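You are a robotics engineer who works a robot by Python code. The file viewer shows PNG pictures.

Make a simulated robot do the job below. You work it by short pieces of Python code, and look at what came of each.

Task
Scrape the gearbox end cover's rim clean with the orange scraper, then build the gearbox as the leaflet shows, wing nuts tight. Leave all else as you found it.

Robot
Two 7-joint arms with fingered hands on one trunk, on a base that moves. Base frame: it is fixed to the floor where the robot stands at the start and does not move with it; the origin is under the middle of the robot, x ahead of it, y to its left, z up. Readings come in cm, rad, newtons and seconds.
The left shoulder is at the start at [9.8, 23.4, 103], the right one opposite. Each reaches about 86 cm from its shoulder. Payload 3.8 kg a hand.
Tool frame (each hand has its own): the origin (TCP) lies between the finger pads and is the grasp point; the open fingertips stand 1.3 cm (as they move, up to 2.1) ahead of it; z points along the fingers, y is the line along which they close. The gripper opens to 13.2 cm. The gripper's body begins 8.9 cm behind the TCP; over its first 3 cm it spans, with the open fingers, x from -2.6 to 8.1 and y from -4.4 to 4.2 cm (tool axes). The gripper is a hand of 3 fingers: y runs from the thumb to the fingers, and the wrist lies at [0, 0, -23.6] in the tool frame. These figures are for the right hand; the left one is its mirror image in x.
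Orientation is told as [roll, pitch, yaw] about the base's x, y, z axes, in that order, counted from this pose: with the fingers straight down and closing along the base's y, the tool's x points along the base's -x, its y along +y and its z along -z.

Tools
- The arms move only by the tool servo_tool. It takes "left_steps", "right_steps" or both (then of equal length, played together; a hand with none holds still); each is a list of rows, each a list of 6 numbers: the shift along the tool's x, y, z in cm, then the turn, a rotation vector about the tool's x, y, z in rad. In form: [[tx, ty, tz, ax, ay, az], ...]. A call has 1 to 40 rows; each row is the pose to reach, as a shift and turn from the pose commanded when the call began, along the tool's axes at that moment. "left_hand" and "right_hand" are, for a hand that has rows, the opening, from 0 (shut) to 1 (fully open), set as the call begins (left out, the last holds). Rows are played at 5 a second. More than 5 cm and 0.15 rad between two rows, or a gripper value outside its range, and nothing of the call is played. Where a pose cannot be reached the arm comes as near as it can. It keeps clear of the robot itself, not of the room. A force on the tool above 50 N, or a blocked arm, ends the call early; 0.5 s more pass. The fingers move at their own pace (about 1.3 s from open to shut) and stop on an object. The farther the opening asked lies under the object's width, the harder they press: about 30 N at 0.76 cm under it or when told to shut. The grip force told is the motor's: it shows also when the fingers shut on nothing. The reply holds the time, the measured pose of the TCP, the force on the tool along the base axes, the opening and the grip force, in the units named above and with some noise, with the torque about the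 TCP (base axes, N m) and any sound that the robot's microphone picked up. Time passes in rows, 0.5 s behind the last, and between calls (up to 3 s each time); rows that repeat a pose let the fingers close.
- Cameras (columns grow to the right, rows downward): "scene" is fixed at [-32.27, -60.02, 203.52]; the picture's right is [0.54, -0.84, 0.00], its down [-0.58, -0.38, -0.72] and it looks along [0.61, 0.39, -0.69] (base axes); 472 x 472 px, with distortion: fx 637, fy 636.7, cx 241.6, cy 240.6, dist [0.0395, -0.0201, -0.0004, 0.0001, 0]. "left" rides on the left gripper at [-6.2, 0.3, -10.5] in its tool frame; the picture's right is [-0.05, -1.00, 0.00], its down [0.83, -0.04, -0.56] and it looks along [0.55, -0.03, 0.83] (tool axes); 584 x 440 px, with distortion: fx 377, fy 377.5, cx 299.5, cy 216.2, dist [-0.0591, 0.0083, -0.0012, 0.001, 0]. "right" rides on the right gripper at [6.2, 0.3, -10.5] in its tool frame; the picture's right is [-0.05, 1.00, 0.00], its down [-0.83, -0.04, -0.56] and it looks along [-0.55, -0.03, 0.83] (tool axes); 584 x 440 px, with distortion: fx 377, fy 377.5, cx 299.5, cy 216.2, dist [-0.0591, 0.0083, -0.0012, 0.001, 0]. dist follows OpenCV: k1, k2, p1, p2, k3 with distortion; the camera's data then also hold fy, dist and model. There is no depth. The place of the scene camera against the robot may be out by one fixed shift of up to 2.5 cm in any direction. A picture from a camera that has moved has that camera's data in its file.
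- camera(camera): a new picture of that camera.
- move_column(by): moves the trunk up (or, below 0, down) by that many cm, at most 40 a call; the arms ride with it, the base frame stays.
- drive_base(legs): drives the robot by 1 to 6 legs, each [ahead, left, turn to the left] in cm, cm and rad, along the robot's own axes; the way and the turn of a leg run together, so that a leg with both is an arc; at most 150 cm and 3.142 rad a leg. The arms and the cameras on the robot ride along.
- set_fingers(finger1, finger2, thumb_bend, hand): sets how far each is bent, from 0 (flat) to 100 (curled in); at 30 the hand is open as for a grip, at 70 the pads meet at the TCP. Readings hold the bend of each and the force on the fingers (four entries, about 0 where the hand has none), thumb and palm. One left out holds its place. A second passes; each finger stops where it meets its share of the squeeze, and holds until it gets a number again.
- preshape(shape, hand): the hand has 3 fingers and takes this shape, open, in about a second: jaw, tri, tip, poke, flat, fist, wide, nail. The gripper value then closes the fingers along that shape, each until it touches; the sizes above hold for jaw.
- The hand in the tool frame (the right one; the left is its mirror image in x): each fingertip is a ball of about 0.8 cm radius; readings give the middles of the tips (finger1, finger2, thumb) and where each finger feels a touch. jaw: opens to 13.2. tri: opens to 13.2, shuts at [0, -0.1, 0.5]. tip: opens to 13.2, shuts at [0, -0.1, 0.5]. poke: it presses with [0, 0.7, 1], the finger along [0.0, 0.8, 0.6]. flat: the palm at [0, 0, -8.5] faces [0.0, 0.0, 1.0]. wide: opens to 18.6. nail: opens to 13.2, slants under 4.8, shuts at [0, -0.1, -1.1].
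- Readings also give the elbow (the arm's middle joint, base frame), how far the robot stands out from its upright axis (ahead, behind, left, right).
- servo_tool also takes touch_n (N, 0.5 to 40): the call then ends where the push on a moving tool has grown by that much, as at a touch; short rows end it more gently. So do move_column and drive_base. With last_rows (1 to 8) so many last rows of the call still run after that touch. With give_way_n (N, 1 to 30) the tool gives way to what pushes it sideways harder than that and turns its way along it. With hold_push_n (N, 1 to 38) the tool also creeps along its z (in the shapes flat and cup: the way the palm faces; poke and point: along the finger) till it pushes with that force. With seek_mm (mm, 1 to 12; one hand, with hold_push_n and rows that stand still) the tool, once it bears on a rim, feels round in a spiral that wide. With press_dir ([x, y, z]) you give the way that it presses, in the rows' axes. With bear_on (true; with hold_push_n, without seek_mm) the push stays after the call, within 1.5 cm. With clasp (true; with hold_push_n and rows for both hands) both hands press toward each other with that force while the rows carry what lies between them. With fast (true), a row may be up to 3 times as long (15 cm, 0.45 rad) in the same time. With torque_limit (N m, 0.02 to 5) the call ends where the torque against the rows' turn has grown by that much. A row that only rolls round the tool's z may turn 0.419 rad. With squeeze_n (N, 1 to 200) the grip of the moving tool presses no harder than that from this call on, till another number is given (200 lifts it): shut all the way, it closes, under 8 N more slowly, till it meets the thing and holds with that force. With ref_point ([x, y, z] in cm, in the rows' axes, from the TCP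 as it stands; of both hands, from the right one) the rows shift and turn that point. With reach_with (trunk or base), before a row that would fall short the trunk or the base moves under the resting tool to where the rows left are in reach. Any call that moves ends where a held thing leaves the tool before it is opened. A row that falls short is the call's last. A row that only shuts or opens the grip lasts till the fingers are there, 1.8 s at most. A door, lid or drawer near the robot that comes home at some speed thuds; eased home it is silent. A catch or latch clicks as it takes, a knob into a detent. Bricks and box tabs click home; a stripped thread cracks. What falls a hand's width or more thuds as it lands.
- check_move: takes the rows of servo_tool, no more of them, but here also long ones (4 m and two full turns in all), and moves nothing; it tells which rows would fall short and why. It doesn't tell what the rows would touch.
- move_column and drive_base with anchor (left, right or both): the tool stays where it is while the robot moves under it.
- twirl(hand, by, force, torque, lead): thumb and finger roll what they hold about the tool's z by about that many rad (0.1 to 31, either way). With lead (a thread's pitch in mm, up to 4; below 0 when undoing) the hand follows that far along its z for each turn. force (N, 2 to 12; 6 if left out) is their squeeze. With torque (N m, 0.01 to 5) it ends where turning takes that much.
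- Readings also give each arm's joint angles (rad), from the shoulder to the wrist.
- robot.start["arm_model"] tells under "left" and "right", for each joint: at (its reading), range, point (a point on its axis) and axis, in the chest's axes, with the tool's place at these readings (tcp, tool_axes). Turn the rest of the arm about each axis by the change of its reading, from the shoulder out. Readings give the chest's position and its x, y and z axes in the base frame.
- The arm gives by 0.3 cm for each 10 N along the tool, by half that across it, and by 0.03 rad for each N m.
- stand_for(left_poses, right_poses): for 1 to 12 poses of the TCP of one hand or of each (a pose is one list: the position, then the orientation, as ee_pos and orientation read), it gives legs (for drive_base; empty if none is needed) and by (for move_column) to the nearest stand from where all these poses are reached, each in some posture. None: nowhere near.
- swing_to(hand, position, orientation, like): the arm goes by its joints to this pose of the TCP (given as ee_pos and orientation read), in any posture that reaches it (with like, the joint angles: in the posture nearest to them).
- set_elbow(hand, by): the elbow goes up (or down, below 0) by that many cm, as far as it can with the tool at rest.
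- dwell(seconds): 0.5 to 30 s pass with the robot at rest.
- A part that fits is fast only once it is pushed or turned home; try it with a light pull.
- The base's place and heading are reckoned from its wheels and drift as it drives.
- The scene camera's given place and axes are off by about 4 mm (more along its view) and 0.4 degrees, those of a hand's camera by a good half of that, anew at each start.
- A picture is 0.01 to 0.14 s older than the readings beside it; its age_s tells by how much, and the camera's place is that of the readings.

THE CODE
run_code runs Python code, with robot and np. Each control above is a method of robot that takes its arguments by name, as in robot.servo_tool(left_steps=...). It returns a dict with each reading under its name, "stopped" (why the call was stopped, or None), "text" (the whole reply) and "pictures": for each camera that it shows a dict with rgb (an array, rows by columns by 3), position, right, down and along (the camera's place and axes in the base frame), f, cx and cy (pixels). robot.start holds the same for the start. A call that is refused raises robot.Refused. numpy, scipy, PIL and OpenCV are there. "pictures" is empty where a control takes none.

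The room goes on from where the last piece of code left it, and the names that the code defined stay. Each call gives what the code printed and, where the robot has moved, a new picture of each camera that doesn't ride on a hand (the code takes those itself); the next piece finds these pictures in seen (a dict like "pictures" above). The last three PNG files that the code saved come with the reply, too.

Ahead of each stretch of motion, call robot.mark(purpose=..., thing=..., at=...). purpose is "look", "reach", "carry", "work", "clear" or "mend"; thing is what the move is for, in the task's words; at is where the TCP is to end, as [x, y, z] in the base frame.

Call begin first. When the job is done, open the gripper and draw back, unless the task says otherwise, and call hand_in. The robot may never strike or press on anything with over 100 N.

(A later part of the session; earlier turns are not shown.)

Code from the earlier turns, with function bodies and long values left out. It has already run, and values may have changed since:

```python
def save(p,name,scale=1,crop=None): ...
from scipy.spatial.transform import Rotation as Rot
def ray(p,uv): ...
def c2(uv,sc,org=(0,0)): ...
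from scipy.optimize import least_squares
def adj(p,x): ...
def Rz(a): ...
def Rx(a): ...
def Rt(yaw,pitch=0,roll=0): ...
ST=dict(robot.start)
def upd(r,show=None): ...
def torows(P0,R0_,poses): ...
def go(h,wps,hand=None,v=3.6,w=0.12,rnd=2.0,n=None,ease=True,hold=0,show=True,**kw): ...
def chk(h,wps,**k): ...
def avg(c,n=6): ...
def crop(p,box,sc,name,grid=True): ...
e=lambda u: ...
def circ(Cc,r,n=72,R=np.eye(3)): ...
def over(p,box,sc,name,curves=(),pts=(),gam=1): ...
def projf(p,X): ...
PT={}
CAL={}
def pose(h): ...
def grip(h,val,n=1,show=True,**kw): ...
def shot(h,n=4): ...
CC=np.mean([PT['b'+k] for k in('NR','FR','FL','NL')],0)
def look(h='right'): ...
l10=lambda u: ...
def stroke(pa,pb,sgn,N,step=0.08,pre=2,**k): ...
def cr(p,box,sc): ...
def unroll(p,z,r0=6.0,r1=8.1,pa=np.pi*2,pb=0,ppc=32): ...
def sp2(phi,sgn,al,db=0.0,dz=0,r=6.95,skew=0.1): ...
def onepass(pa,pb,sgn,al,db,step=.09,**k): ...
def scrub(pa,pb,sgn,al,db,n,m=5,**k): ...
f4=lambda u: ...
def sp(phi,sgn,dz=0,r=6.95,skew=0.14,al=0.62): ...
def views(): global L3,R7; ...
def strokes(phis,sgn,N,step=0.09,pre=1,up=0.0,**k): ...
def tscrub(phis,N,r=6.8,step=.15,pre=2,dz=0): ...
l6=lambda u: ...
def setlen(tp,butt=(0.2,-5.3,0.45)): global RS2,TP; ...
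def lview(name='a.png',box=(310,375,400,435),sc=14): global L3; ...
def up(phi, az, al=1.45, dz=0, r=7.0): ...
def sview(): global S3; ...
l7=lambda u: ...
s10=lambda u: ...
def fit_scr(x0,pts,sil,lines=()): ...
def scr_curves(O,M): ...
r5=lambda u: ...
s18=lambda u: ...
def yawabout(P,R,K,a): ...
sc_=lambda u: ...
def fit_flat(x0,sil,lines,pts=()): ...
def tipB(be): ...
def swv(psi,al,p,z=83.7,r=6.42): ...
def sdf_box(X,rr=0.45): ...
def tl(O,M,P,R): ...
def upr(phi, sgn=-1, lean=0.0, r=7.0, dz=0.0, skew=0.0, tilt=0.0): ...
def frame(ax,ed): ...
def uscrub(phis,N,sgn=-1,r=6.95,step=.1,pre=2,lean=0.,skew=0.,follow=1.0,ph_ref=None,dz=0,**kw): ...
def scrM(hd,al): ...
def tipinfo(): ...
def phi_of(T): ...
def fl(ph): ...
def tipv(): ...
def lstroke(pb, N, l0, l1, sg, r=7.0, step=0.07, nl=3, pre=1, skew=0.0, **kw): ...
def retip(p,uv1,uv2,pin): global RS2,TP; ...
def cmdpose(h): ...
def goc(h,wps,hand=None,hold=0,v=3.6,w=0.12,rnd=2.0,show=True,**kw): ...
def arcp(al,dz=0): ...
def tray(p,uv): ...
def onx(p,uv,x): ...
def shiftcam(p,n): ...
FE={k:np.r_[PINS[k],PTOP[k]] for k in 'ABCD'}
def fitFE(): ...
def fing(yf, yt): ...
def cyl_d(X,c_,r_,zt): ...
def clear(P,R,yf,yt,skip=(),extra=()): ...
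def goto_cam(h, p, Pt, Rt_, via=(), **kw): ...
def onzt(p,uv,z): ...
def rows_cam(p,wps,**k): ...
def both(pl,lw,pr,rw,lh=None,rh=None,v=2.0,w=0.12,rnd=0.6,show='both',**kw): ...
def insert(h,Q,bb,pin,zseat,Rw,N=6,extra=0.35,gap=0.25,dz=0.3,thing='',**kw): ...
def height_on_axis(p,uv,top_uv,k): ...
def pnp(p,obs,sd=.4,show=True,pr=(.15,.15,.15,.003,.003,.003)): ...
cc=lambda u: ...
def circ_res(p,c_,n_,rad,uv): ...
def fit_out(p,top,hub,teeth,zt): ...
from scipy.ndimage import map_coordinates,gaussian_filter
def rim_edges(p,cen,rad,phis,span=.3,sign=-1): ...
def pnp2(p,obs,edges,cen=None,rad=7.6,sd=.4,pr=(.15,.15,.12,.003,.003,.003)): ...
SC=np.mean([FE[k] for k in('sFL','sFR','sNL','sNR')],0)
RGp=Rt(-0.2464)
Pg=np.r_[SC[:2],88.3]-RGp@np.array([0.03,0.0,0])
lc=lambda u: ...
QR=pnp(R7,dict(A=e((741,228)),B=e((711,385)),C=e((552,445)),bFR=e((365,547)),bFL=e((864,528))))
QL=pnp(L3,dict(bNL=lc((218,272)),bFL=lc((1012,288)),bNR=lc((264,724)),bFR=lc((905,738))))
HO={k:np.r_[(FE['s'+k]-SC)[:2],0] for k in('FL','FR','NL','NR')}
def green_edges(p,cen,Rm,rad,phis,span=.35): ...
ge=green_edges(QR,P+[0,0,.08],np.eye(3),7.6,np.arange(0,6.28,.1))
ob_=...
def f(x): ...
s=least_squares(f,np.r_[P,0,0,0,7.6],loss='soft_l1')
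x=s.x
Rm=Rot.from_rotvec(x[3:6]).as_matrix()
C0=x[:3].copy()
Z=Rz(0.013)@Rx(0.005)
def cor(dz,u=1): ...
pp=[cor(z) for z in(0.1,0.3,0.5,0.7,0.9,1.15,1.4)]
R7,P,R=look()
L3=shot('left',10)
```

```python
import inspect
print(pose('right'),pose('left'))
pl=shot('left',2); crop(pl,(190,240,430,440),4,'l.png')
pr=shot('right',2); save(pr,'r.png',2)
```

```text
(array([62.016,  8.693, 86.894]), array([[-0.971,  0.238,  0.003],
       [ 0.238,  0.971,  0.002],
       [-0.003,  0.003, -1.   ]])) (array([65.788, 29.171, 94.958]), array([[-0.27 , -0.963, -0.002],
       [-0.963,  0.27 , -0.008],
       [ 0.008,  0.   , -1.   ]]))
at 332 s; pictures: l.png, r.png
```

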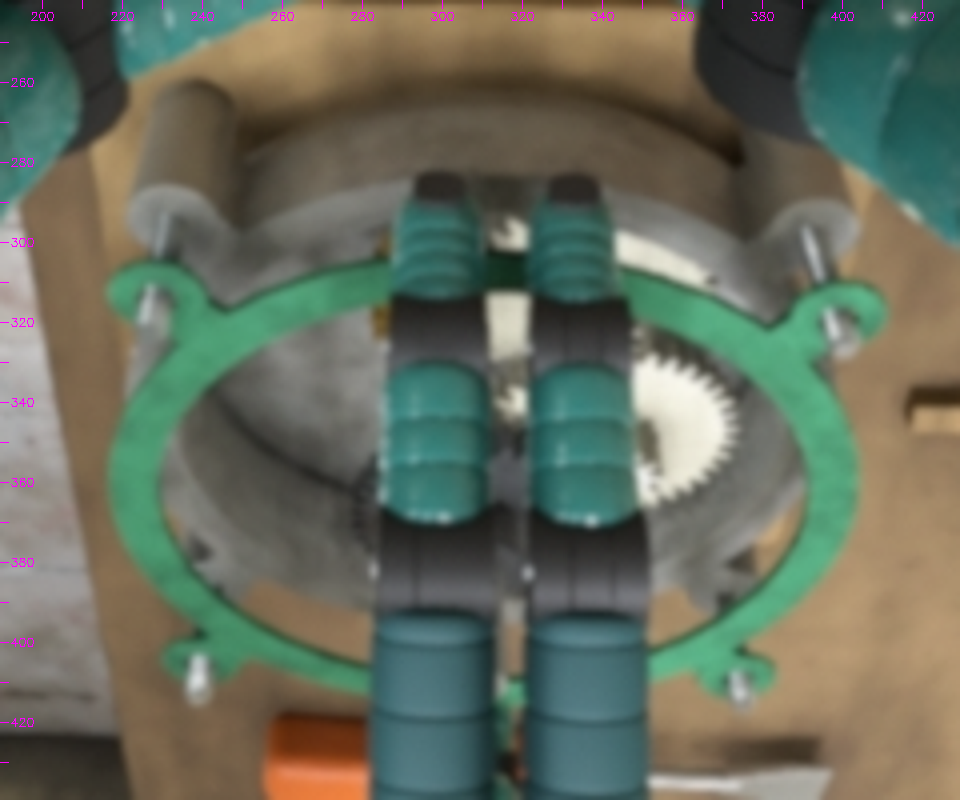

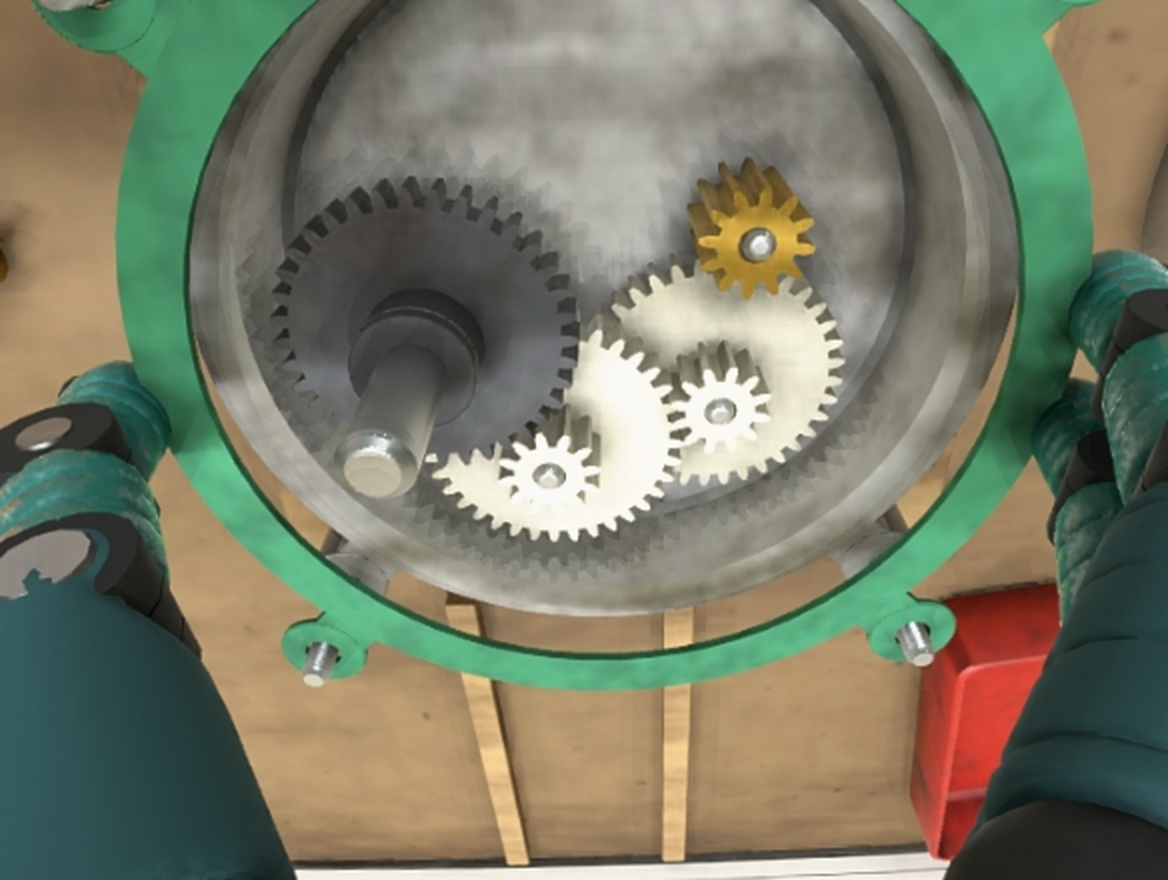

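```python
P,R=pose('right')
robot.mark(purpose='work',thing='gasket',at=[P[0],P[1],85.05])
rows=torows(P,R,[(P-np.array([0,0,d]),R) for d in (0.3,0.7,1.1,1.45,1.7,1.9)])
r=upd(robot.servo_tool(right_steps=rows,touch_n=3),'right')
pl=shot('left',2); crop(pl,(190,240,430,440),4,'l.png')
pr=shot('right',2); save(pr,'r.png',2)
```

```text
t 333.2 stopped: None
  right P [62.12, 8.66, 85.03] o [0.003, -0.002, -0.238] F [0.5, 0.2, 1.2] T [0.02, -0.01, 0.06] open 14.88 grip 9.1 ff [3.6, 2.7, 0.0, 0.0, 6.9, 0.0] 
    tips [[1.21, 8.04, 0.07], [-1.24, 8.17, 0.11], [0.04, -8.21, -0.01]] q [2.276, 0.74, -1.484, 1.805, 1.792, -1.429, -0.026] el [51.51, -19.07, 111.78]
  | right joints allow a turn about the tool's z of: [3.491, -2.967]
at 333 s; pictures: scene, l.png, r.png
```

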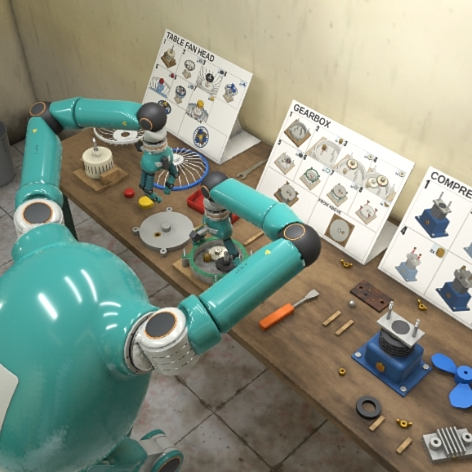

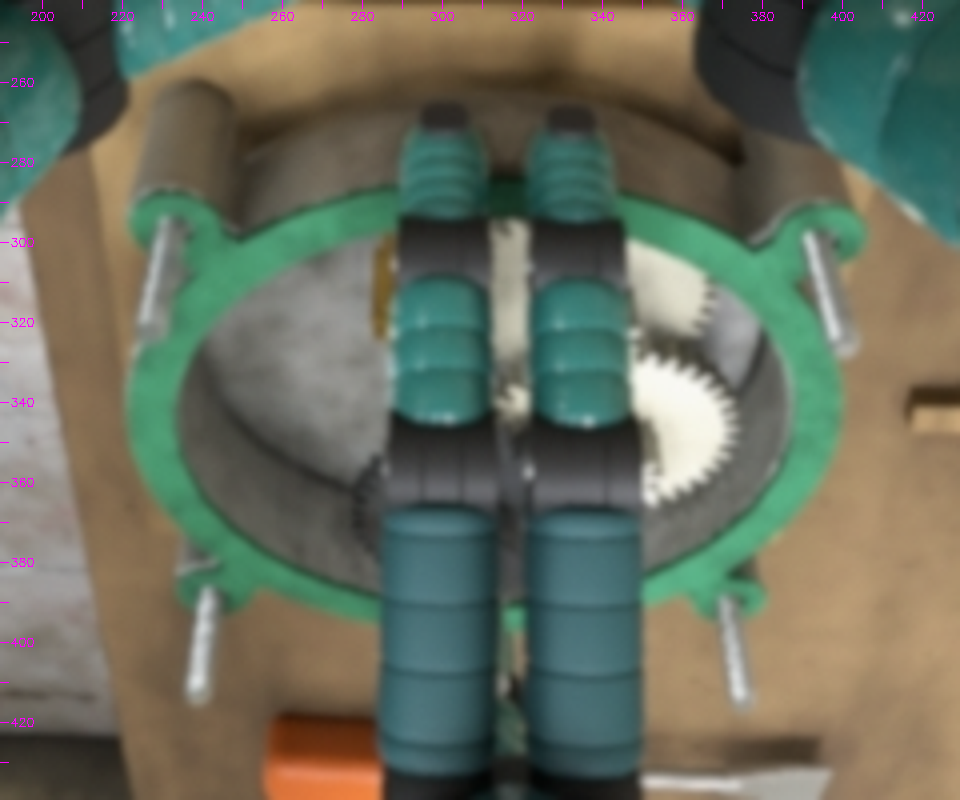

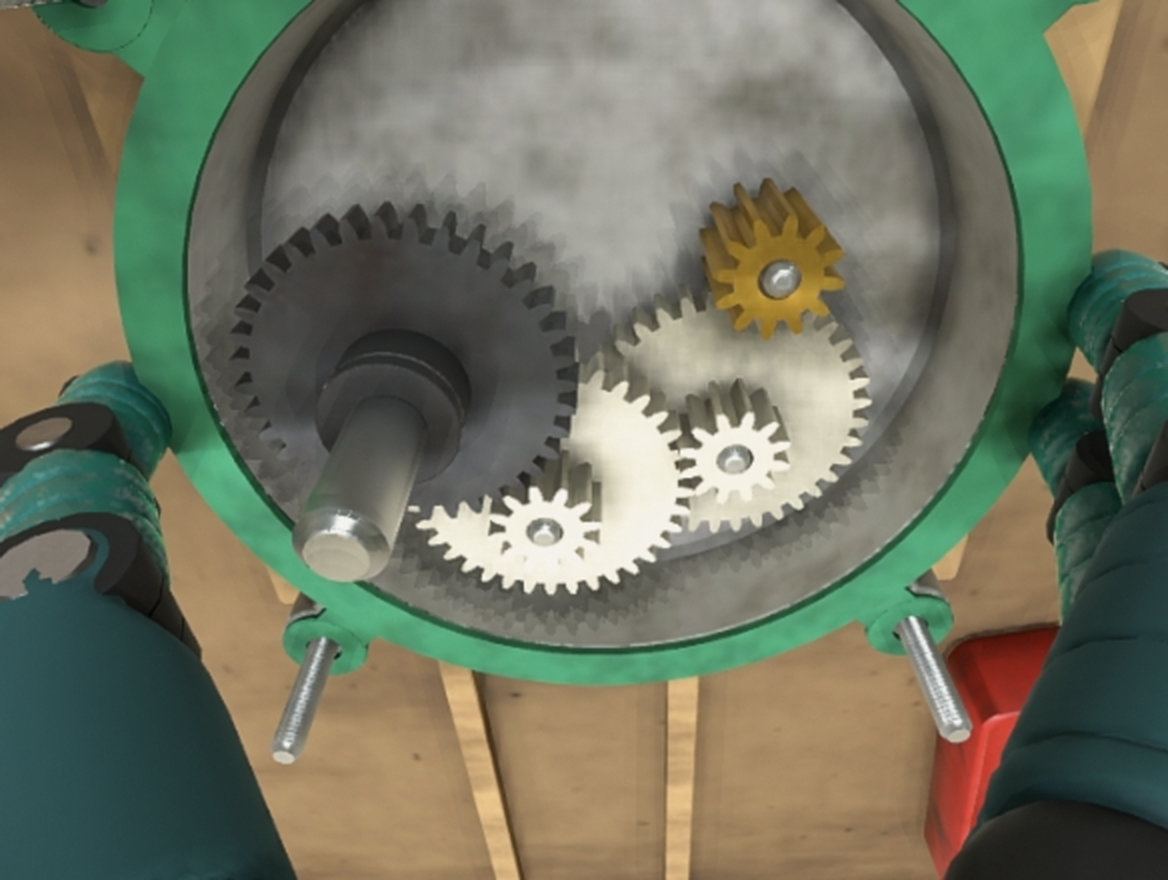

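```python
P,R=pose('right')
robot.mark(purpose='clear',thing='gasket',at=[57.8,-6.3,92.5])
grip('right',0.92,n=2,show=False)
wps=[(P+np.array([0,0,7.5]),R),(np.array([60.5,3,93.5]),Rt(0.3)),(np.array([57.8,-6.3,92.5]),Rt(1.4))]
go('right',wps,v=3.0,w=0.13,rnd=1.5)
pl=shot('left',3); save(pl,'l.png',2)
pr=shot('right',3); save(pr,'r.png',2)
```

```text
t 338.7 stopped: None
  right P [57.83, -6.35, 92.42] o [0.004, -0.005, 1.408] F [-0.3, 0.2, -0.6] T [0.01, 0.02, 0.02] open 17.2 grip 0.1 ff [0.0, 0.0, 0.0, 0.0, 0.0, 0.1] 
    tips [[1.17, 9.29, -0.67], [-1.22, 9.4, -0.62], [-0.03, -9.43, -0.9]] q [2.138, 1.21, -1.189, 2.042, 1.878, -1.676, -1.859] el [42.4, -31.71, 112.17]
  | right joints allow a turn about the tool's z of: [5.061, -1.222]
at 339 s; pictures: scene, l.png, r.png
```

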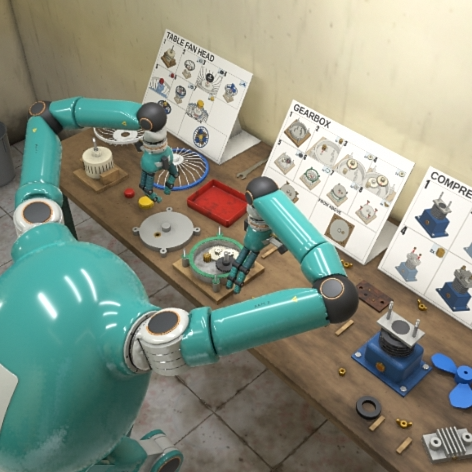

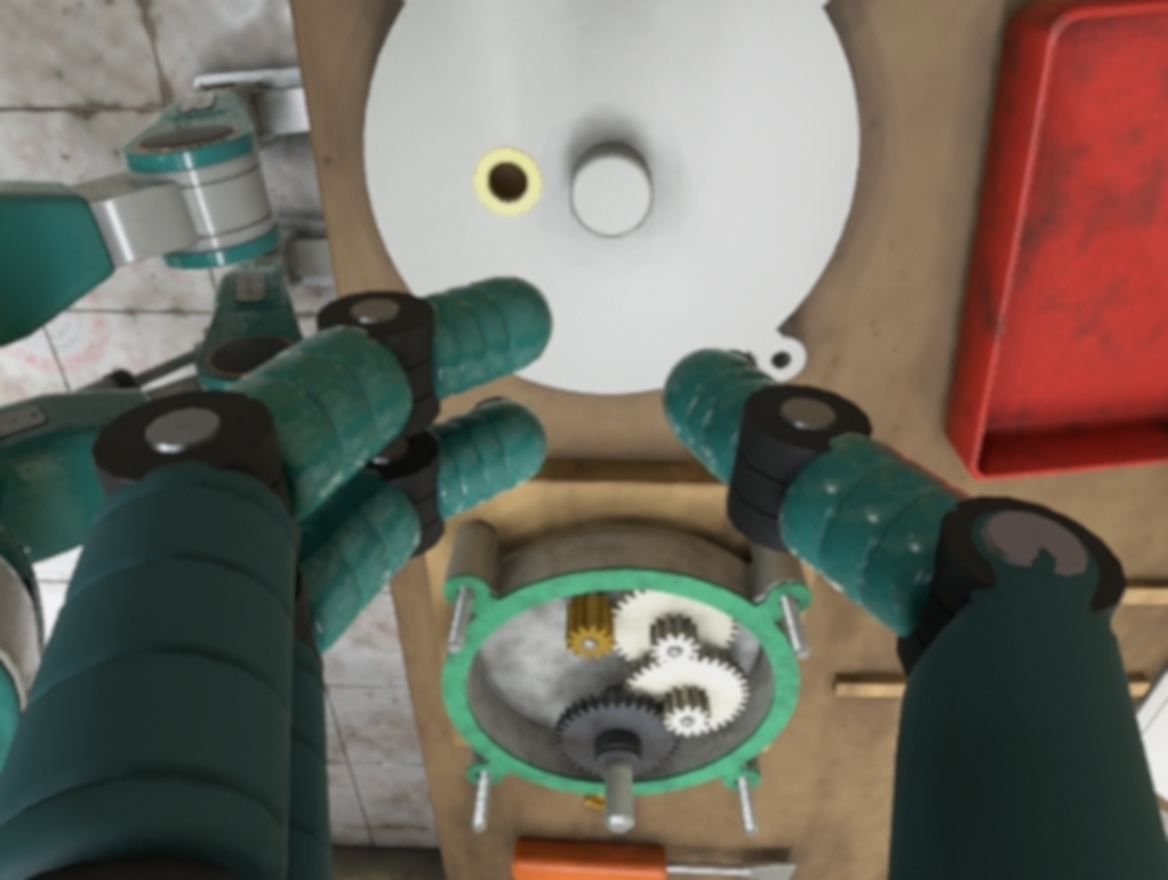

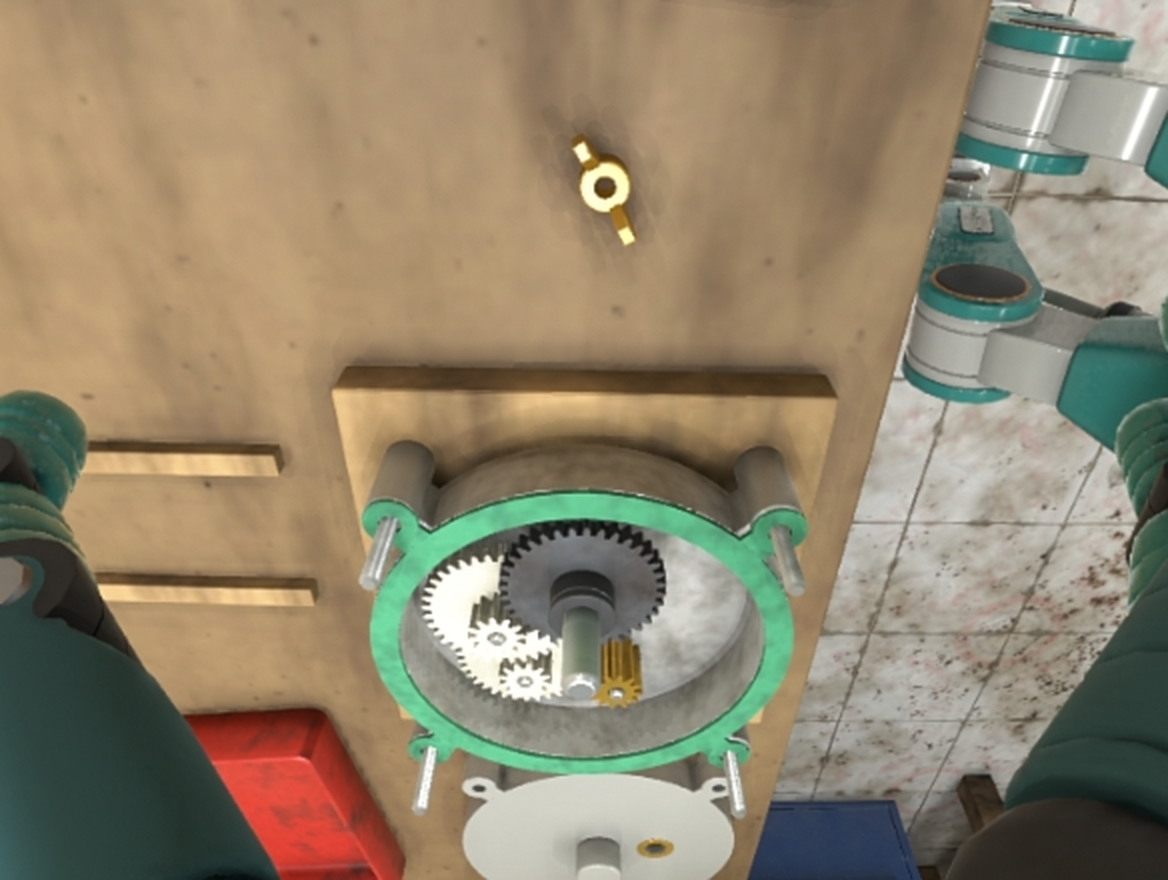

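```python
crop(pr,(170,210,420,440),5,'a.png')
crop(pr,(270,60,335,130),12,'b.png')
ps=adj(avg('scene',8),CAL['scene']); crop(ps,(250,95,420,270),7,'c.png',grid=False)
print(PT)
```

```text
{'W1': array([57.763, -6.255, 80.848]), 'W1a': array([58.12 , -7.546, 81.626]), 'W1b': array([57.4  , -4.96 , 81.623]), 'W2': array([ 81.31 , -19.482,  80.849]), 'W3': array([ 78.176, -41.801,  80.849]), 'W4': array([ 45.034, -50.358,  80.845]), 'bFL': array([69.421, 13.186, 84.818]), 'bFR': array([66.397,  1.257, 84.804]), 'bNL': array([57.505, 16.197, 84.815]), 'bNR': array([54.477,  4.271, 84.811]), 'brdFL': array([72.441, 15.384, 81.516]), 'brdFR': array([68.054, -1.916, 81.519]), 'brdNL': array([55.998, 19.438, 81.517]), 'brdNR': array([51.587,  2.045, 81.522]), 'eFL': array([73.445, 33.731, 81.615]), 'eFR': array([70.634, 21.728, 81.617]), 'eNL': array([61.439, 36.528, 81.613]), 'eNR': array([58.624, 24.527, 81.617]), 'gFL': array([88.468,  6.857, 80.821]), 'gFR': array([85.472, -5.07 , 80.828]), 'gNL': array([76.545,  9.859, 80.828]), 'gNR': array([73.545, -2.066, 80.829]), 'hole': array([62.913, 29.855, 81.659]), 'knob': array([66.016, 29.082, 82.969]), 'neck': array([ 65.128, -16.483,  81.182]), 'pA': array([61.341, 11.868, 84.481]), 'pA0': array([61.342, 11.844, 82.292]), 'pB': array([64.684, 10.501, 84.478]), 'pC': array([64.497,  6.577, 85.111]), 'pD': array([61.183,  5.633, 85.627]), 'pD0': array([61.198,  5.635, 84.164]), 'pinion': array([50.994, -4.854, 81.883]), 'sFL': array([69.423, 13.184, 87.528]), 'sFR': array([66.408,  1.262, 87.527]), 'sNL': array([57.503, 16.197, 87.522]), 'sNR': array([54.496,  4.269, 87.524]), 'shaft': array([64.475, -7.968, 84.365]), 't1': array([58.238, -1.944, 79.987]), 't2': array([ 55.818, -19.192,  79.991]), 't3': array([ 56.427, -20.729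,  79.984]), 't4': array([ 64.722, -11.827,  79.986]), 't5': array([53.104, -2.529, 79.988]), 'tipL': array([ 67.884, -18.573,  81.2  ]), 'tipR': array([ 68.591, -16.643,  81.201]), 'vp1': array([ 75.756, -26.29 ,  80.747]), 'vp2': array([ 74.184, -32.9  ,  80.748]), 'white': array([ 50.162, -19.728,  81.882])}
at 339 s; pictures: a.png, b.png, c.png
```

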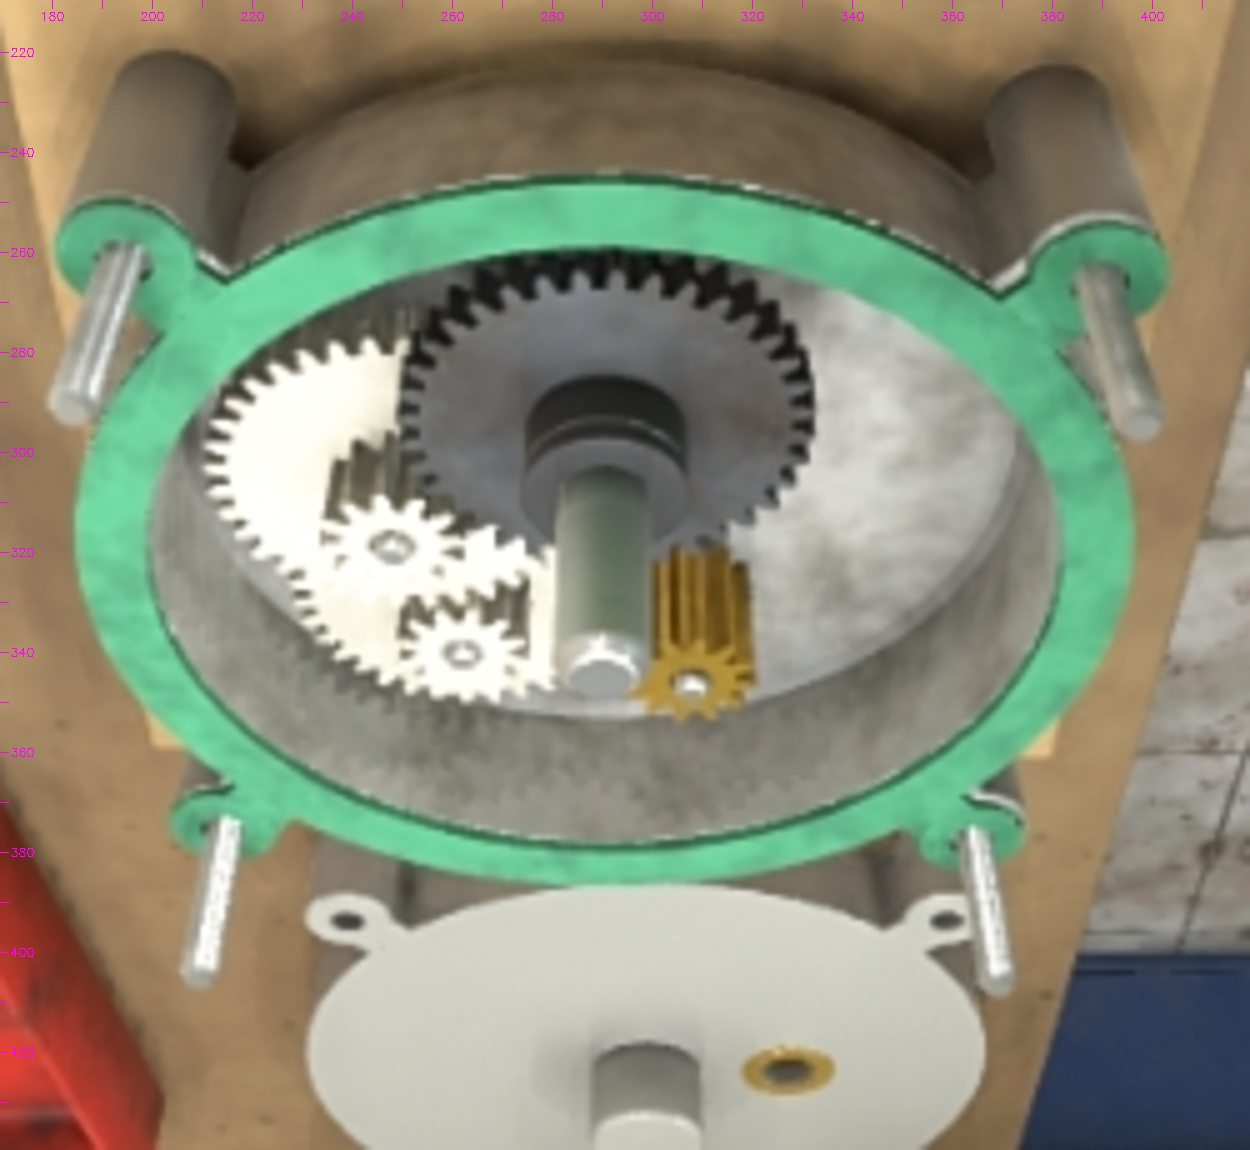

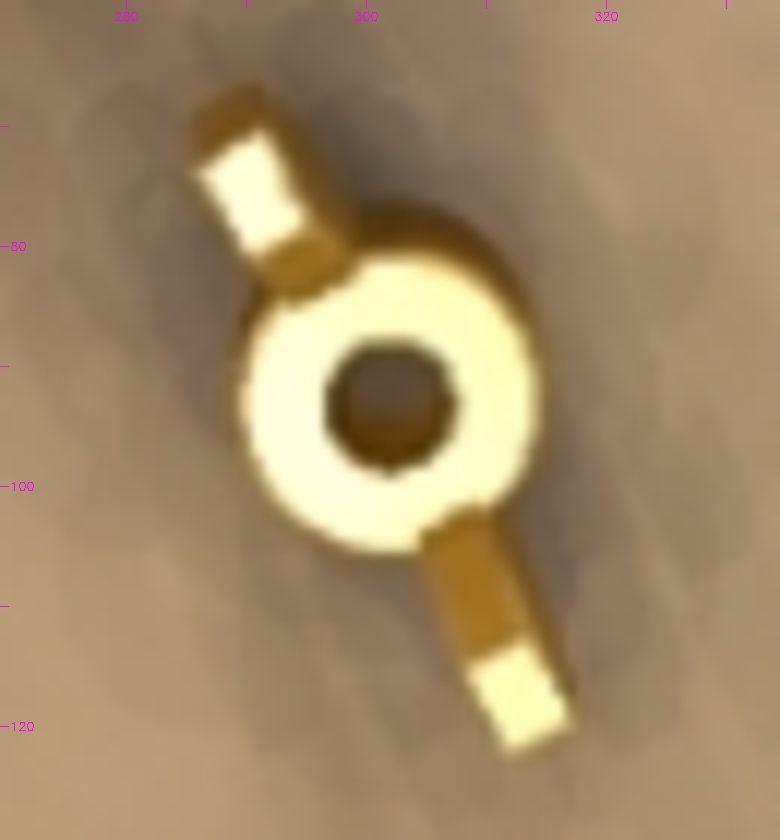

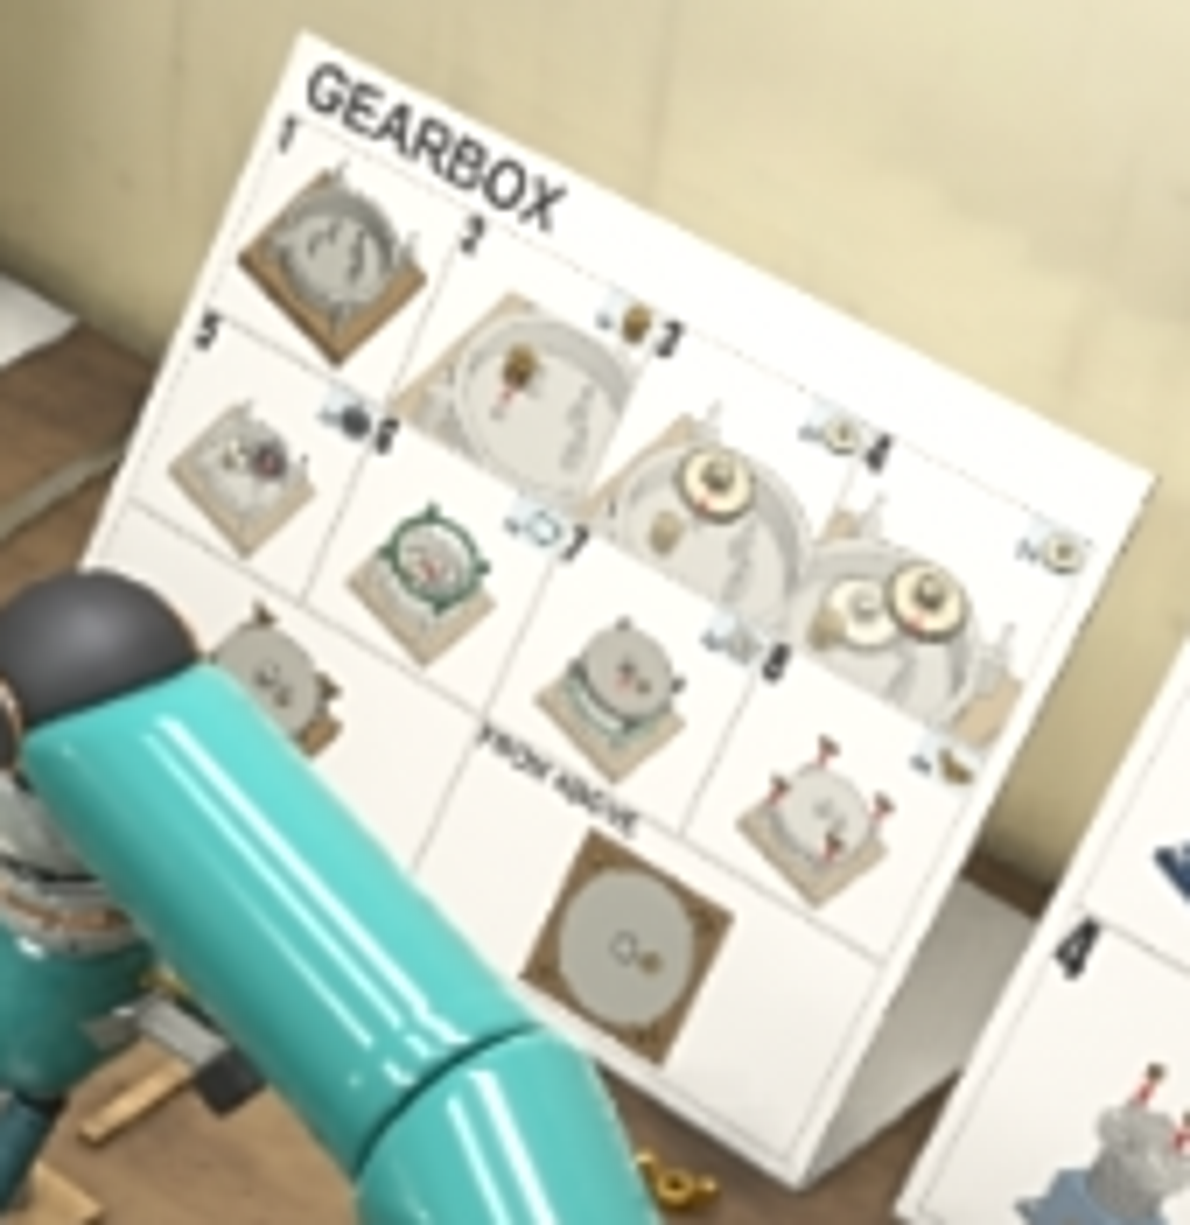

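```python
print(pl['toolc'][0],pose('left')[0])
Lc=np.mean([PT[k] for k in('eFL','eFR','eNL','eNR')],0);print(Lc)
over(pl,(170,0,440,210),4,'a.png',curves=[circ(PT['knob'],1.15),circ(PT['hole'],0.62),circ(np.r_[Lc[:2],81.65],7.6)]+[circ(PT[k],.36) for k in('eFL','eFR','eNL','eNR')])
over(pr,(170,210,420,440),5,'b.png',curves=[circ(PT['knob'],1.15),circ(PT['hole'],0.62)]+[circ(PT[k],.36) for k in('eFL','eFR','eNL','eNR')]+[circ(FE[k],.28) for k in('sFL','sFR','sNL','sNR')]+[circ(np.r_[FE['D'][:2],88.85],.6)])
Rp=Rt(-0.245);Pp=np.r_[PT['knob'][:2],83.0]-Rp@np.array([0,.22,0])
chk('left',[(Pp+[0,0,3],Rp),(Pp,Rp),(Pp+[0,0,9],Rp),(np.r_[CC[:2],92.5],Rt(1.32)),(np.r_[CC[:2],88],Rt(1.32))])
```

```text
[65.793 29.145 94.929] [65.761 29.216 94.954]
[66.036 29.128 81.616]
every row is in reach
left fingertips at the last pose, as now bent (base frame): [[60.6, 10.3, 87.5], [59.9, 8.0, 87.5], [63.7, 8.3, 87.6]]
at 339 s; pictures: scene, a.png, b.png
```

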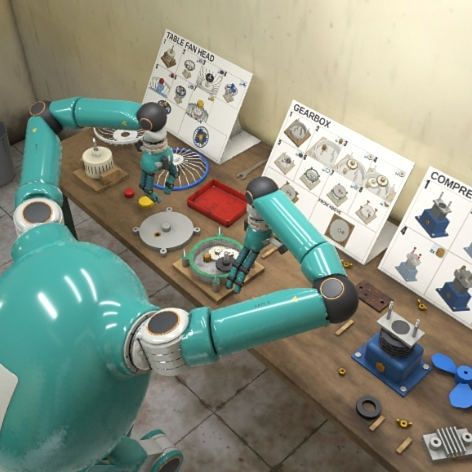

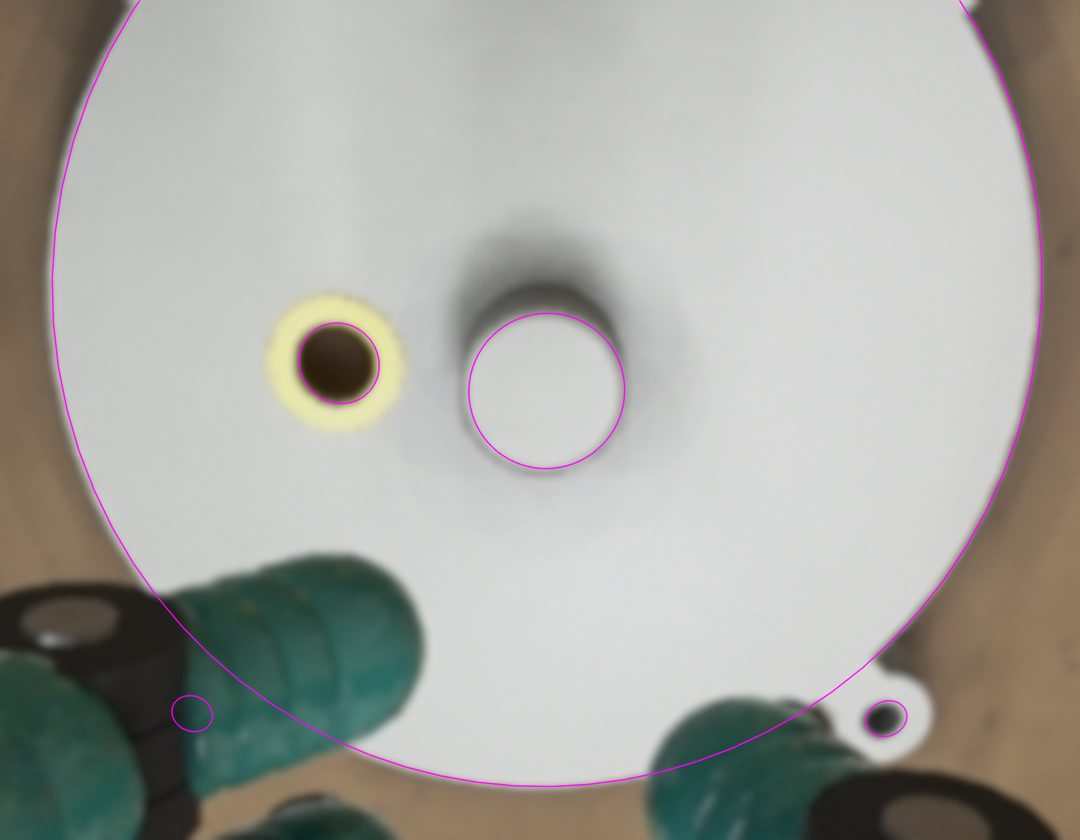

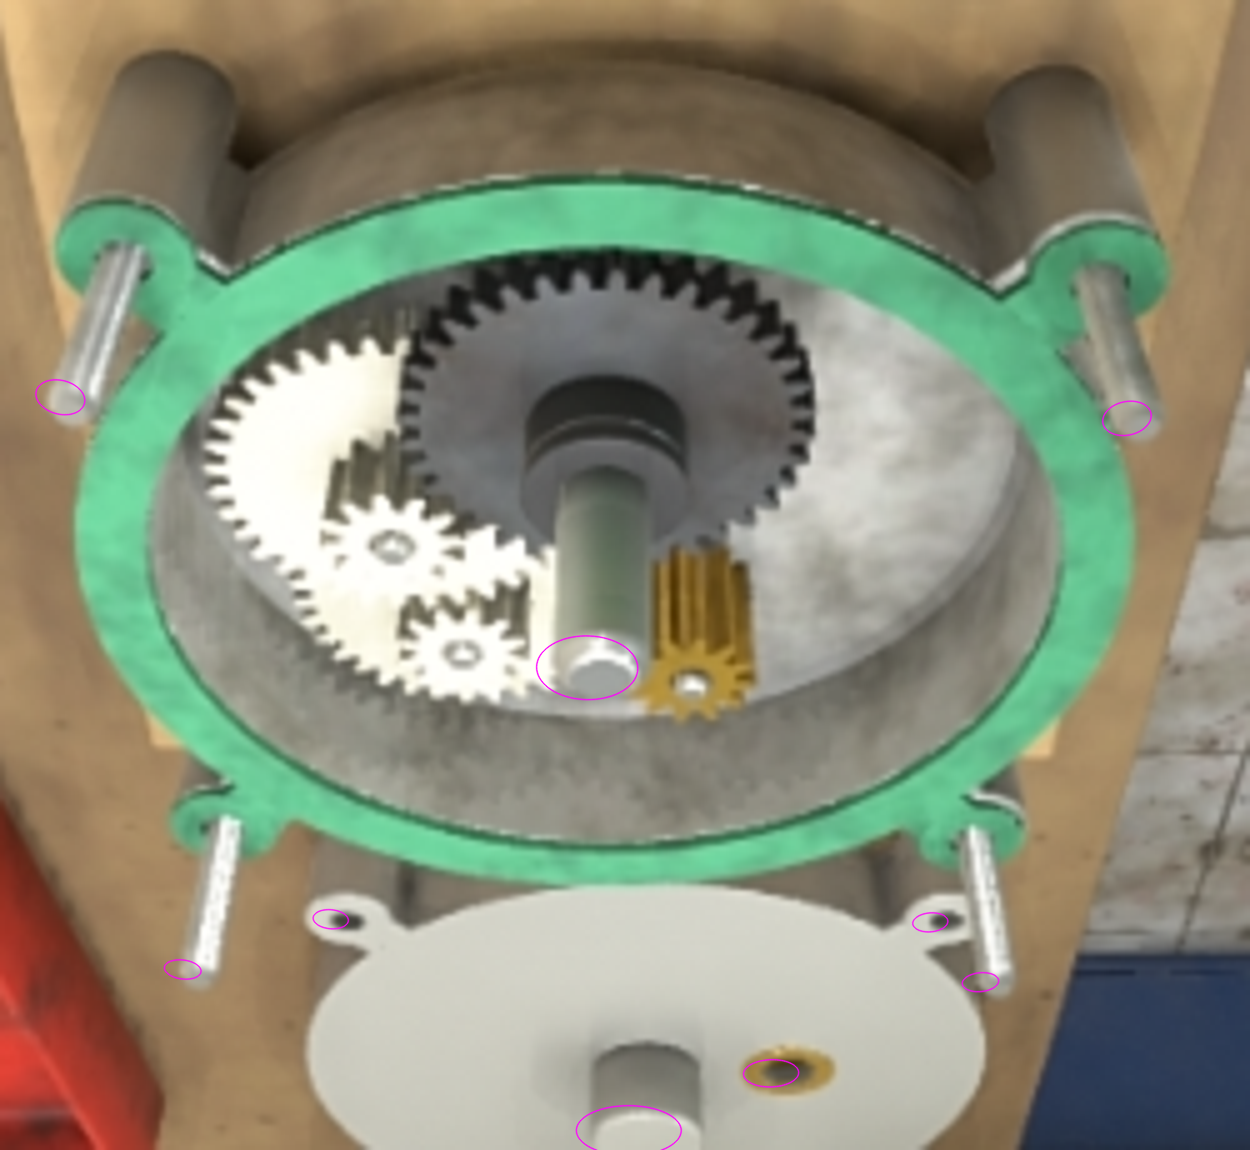

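```python
Lc=np.array([66.02,29.11,81.65])
Rp=Rt(-0.245);Pp=np.r_[Lc[:2],83.0]-Rp@np.array([0,.2,0])
robot.mark(purpose='reach',thing='gearbox lid',at=Pp.tolist())
go('left',[(Pp+[0,0,4],Rt(-0.1)),(Pp+[0,0,1.6],Rp)],hand=0.33,v=3.0,w=0.13,rnd=1.0,hold=1)
pl=shot('left',3); save(pl,'l.png',2); print(pl['toolc'][0],Pp)
over(pl,(150,80,450,380),3,'a.png',curves=[circ(PT['knob'],1.15),circ(PT['hole'],0.62),circ(Lc,7.6)]+[circ(PT[k],.36) for k in('eFL','eFR','eNL','eNR')])
```

```text
t 341.9 stopped: None
  left P [65.91, 28.78, 84.67] o [-0.001, 0.002, -0.25] F [0.1, 0.4, -0.3] T [-0.01, -0.01, 0.06] open 4.37 grip 0.1 ff [0.0, 0.0, 0.1, 0.0, 0.0, 0.1] 
    tips [[-1.17, 2.93, 0.64], [1.2, 2.91, 0.58], [-0.1, -3.09, 0.4]] q [1.859, 1.421, -1.141, 2.155, -1.421, 1.574, -0.41] el [58.2, 57.66, 107.9]
  | left joints allow a turn about the tool's z of: [2.618, -3.316]
[65.867 28.772 84.706] [65.971 28.916 83.   ]
at 342 s; pictures: scene, l.png, a.png
```

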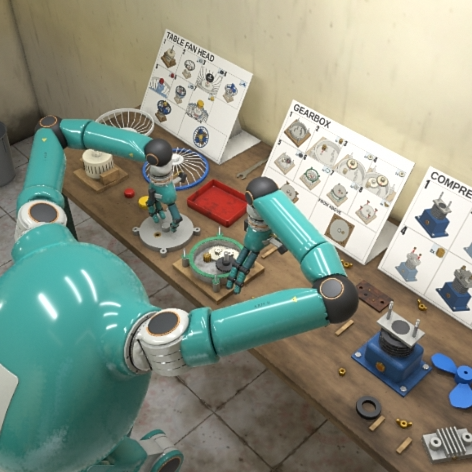

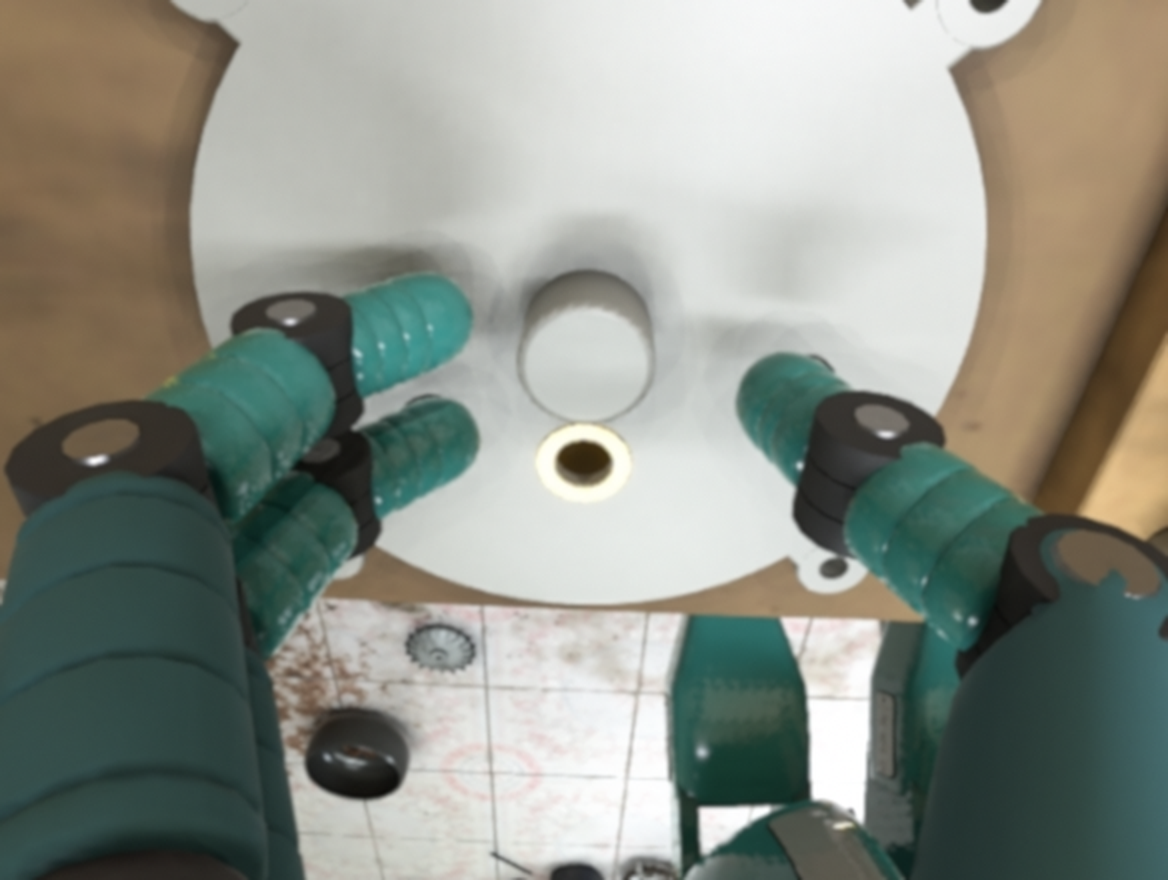

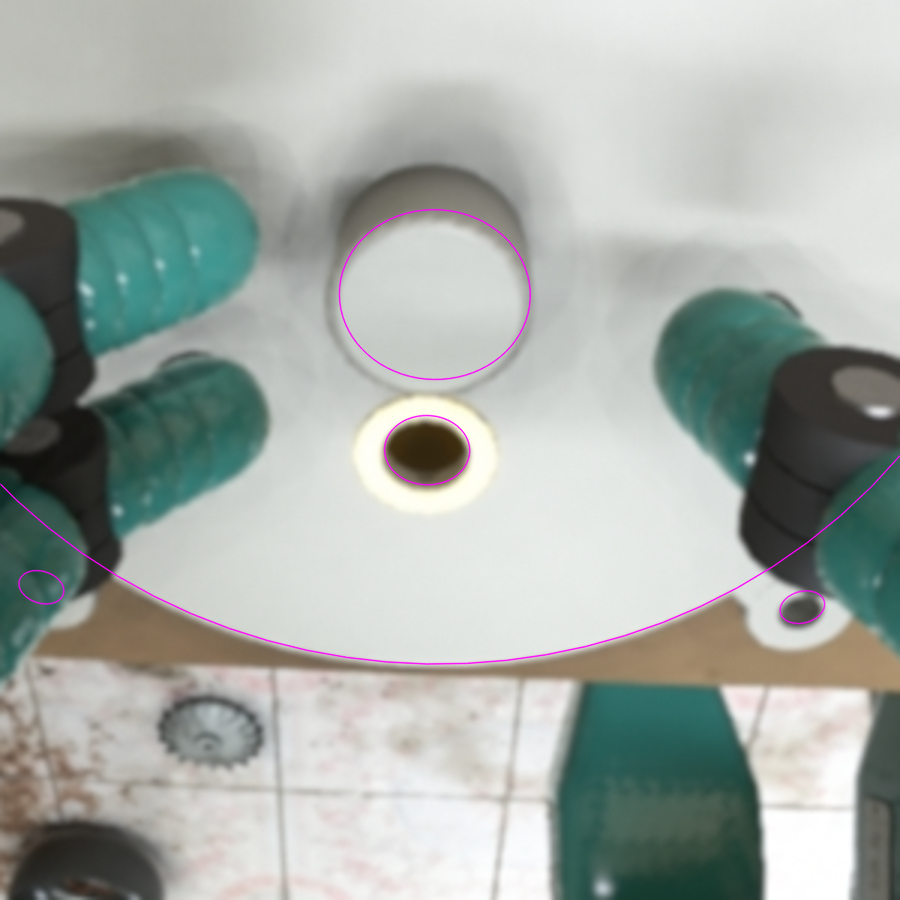

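```python
Pp=np.r_[66.0,29.12,83.17]-Rp@np.array([0,.2,0])
robot.mark(purpose='reach',thing='gearbox lid',at=Pp.tolist())
goto_cam('left',pl,Pp,Rp,v=0.9,touch_n=3)
grip('left',0.0,n=3,squeeze_n=16)
pl=shot('left',3); save(pl,'l.png',2); print(pl['toolc'][0])
over(pl,(150,80,450,380),3,'a.png',curves=[circ(PT['knob'],1.15),circ(PT['hole'],0.62),circ(Lc,7.6)]+[circ(PT[k],.36) for k in('eFL','eFR','eNL','eNR')])
```

```text
t 343.5 stopped: stopped in row 4 (left hand): the force on the tool changed by as much as was asked; the commanded pose now lies on the row's line, as far along as the tool got
  left P [66.13, 28.99, 83.23] o [0.002, 0.002, -0.247] F [-0.4, -0.3, 0.7] T [-0.01, -0.01, -0.03] open 4.37 grip 0.1 ff [0.4, 0.0, 0.1, 0.0, 0.1, 0.0] 
    tips [[-1.17, 3.03, 0.43], [1.2, 2.91, 0.58], [-0.1, -3.09, 0.4]] q [1.829, 1.417, -1.154, 2.154, -1.454, 1.552, -0.415] el [58.52, 57.92, 107.23]
  | left joints allow a turn about the tool's z of: [2.618, -3.316]
  | stopped in row 4 (left hand): the force on the tool changed by as much as was asked; the commanded pose now lies on the row's line, as far along as the tool got
t 345.4 stopped: None
  left P [66.12, 28.95, 83.2] o [0.0, 0.0, -0.247] F [-0.1, -0.7, 0.3] T [0.04, -0.03, 0.0] open 1.69 grip 14.6 ff [4.8, 6.0, 0.0, 0.0, 9.6, 0.0] 
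    tips [[-1.19, 1.33, 0.49], [1.21, 1.73, 0.5], [-0.01, -1.69, 0.39]] q [1.827, 1.417, -1.154, 2.155, -1.454, 1.55, -0.412] el [58.52, 57.92, 107.23]
  | left joints allow a turn about the tool's z of: [2.618, -3.316]
[66.119 28.909 83.223]
at 345 s; pictures: scene, l.png, a.png
```

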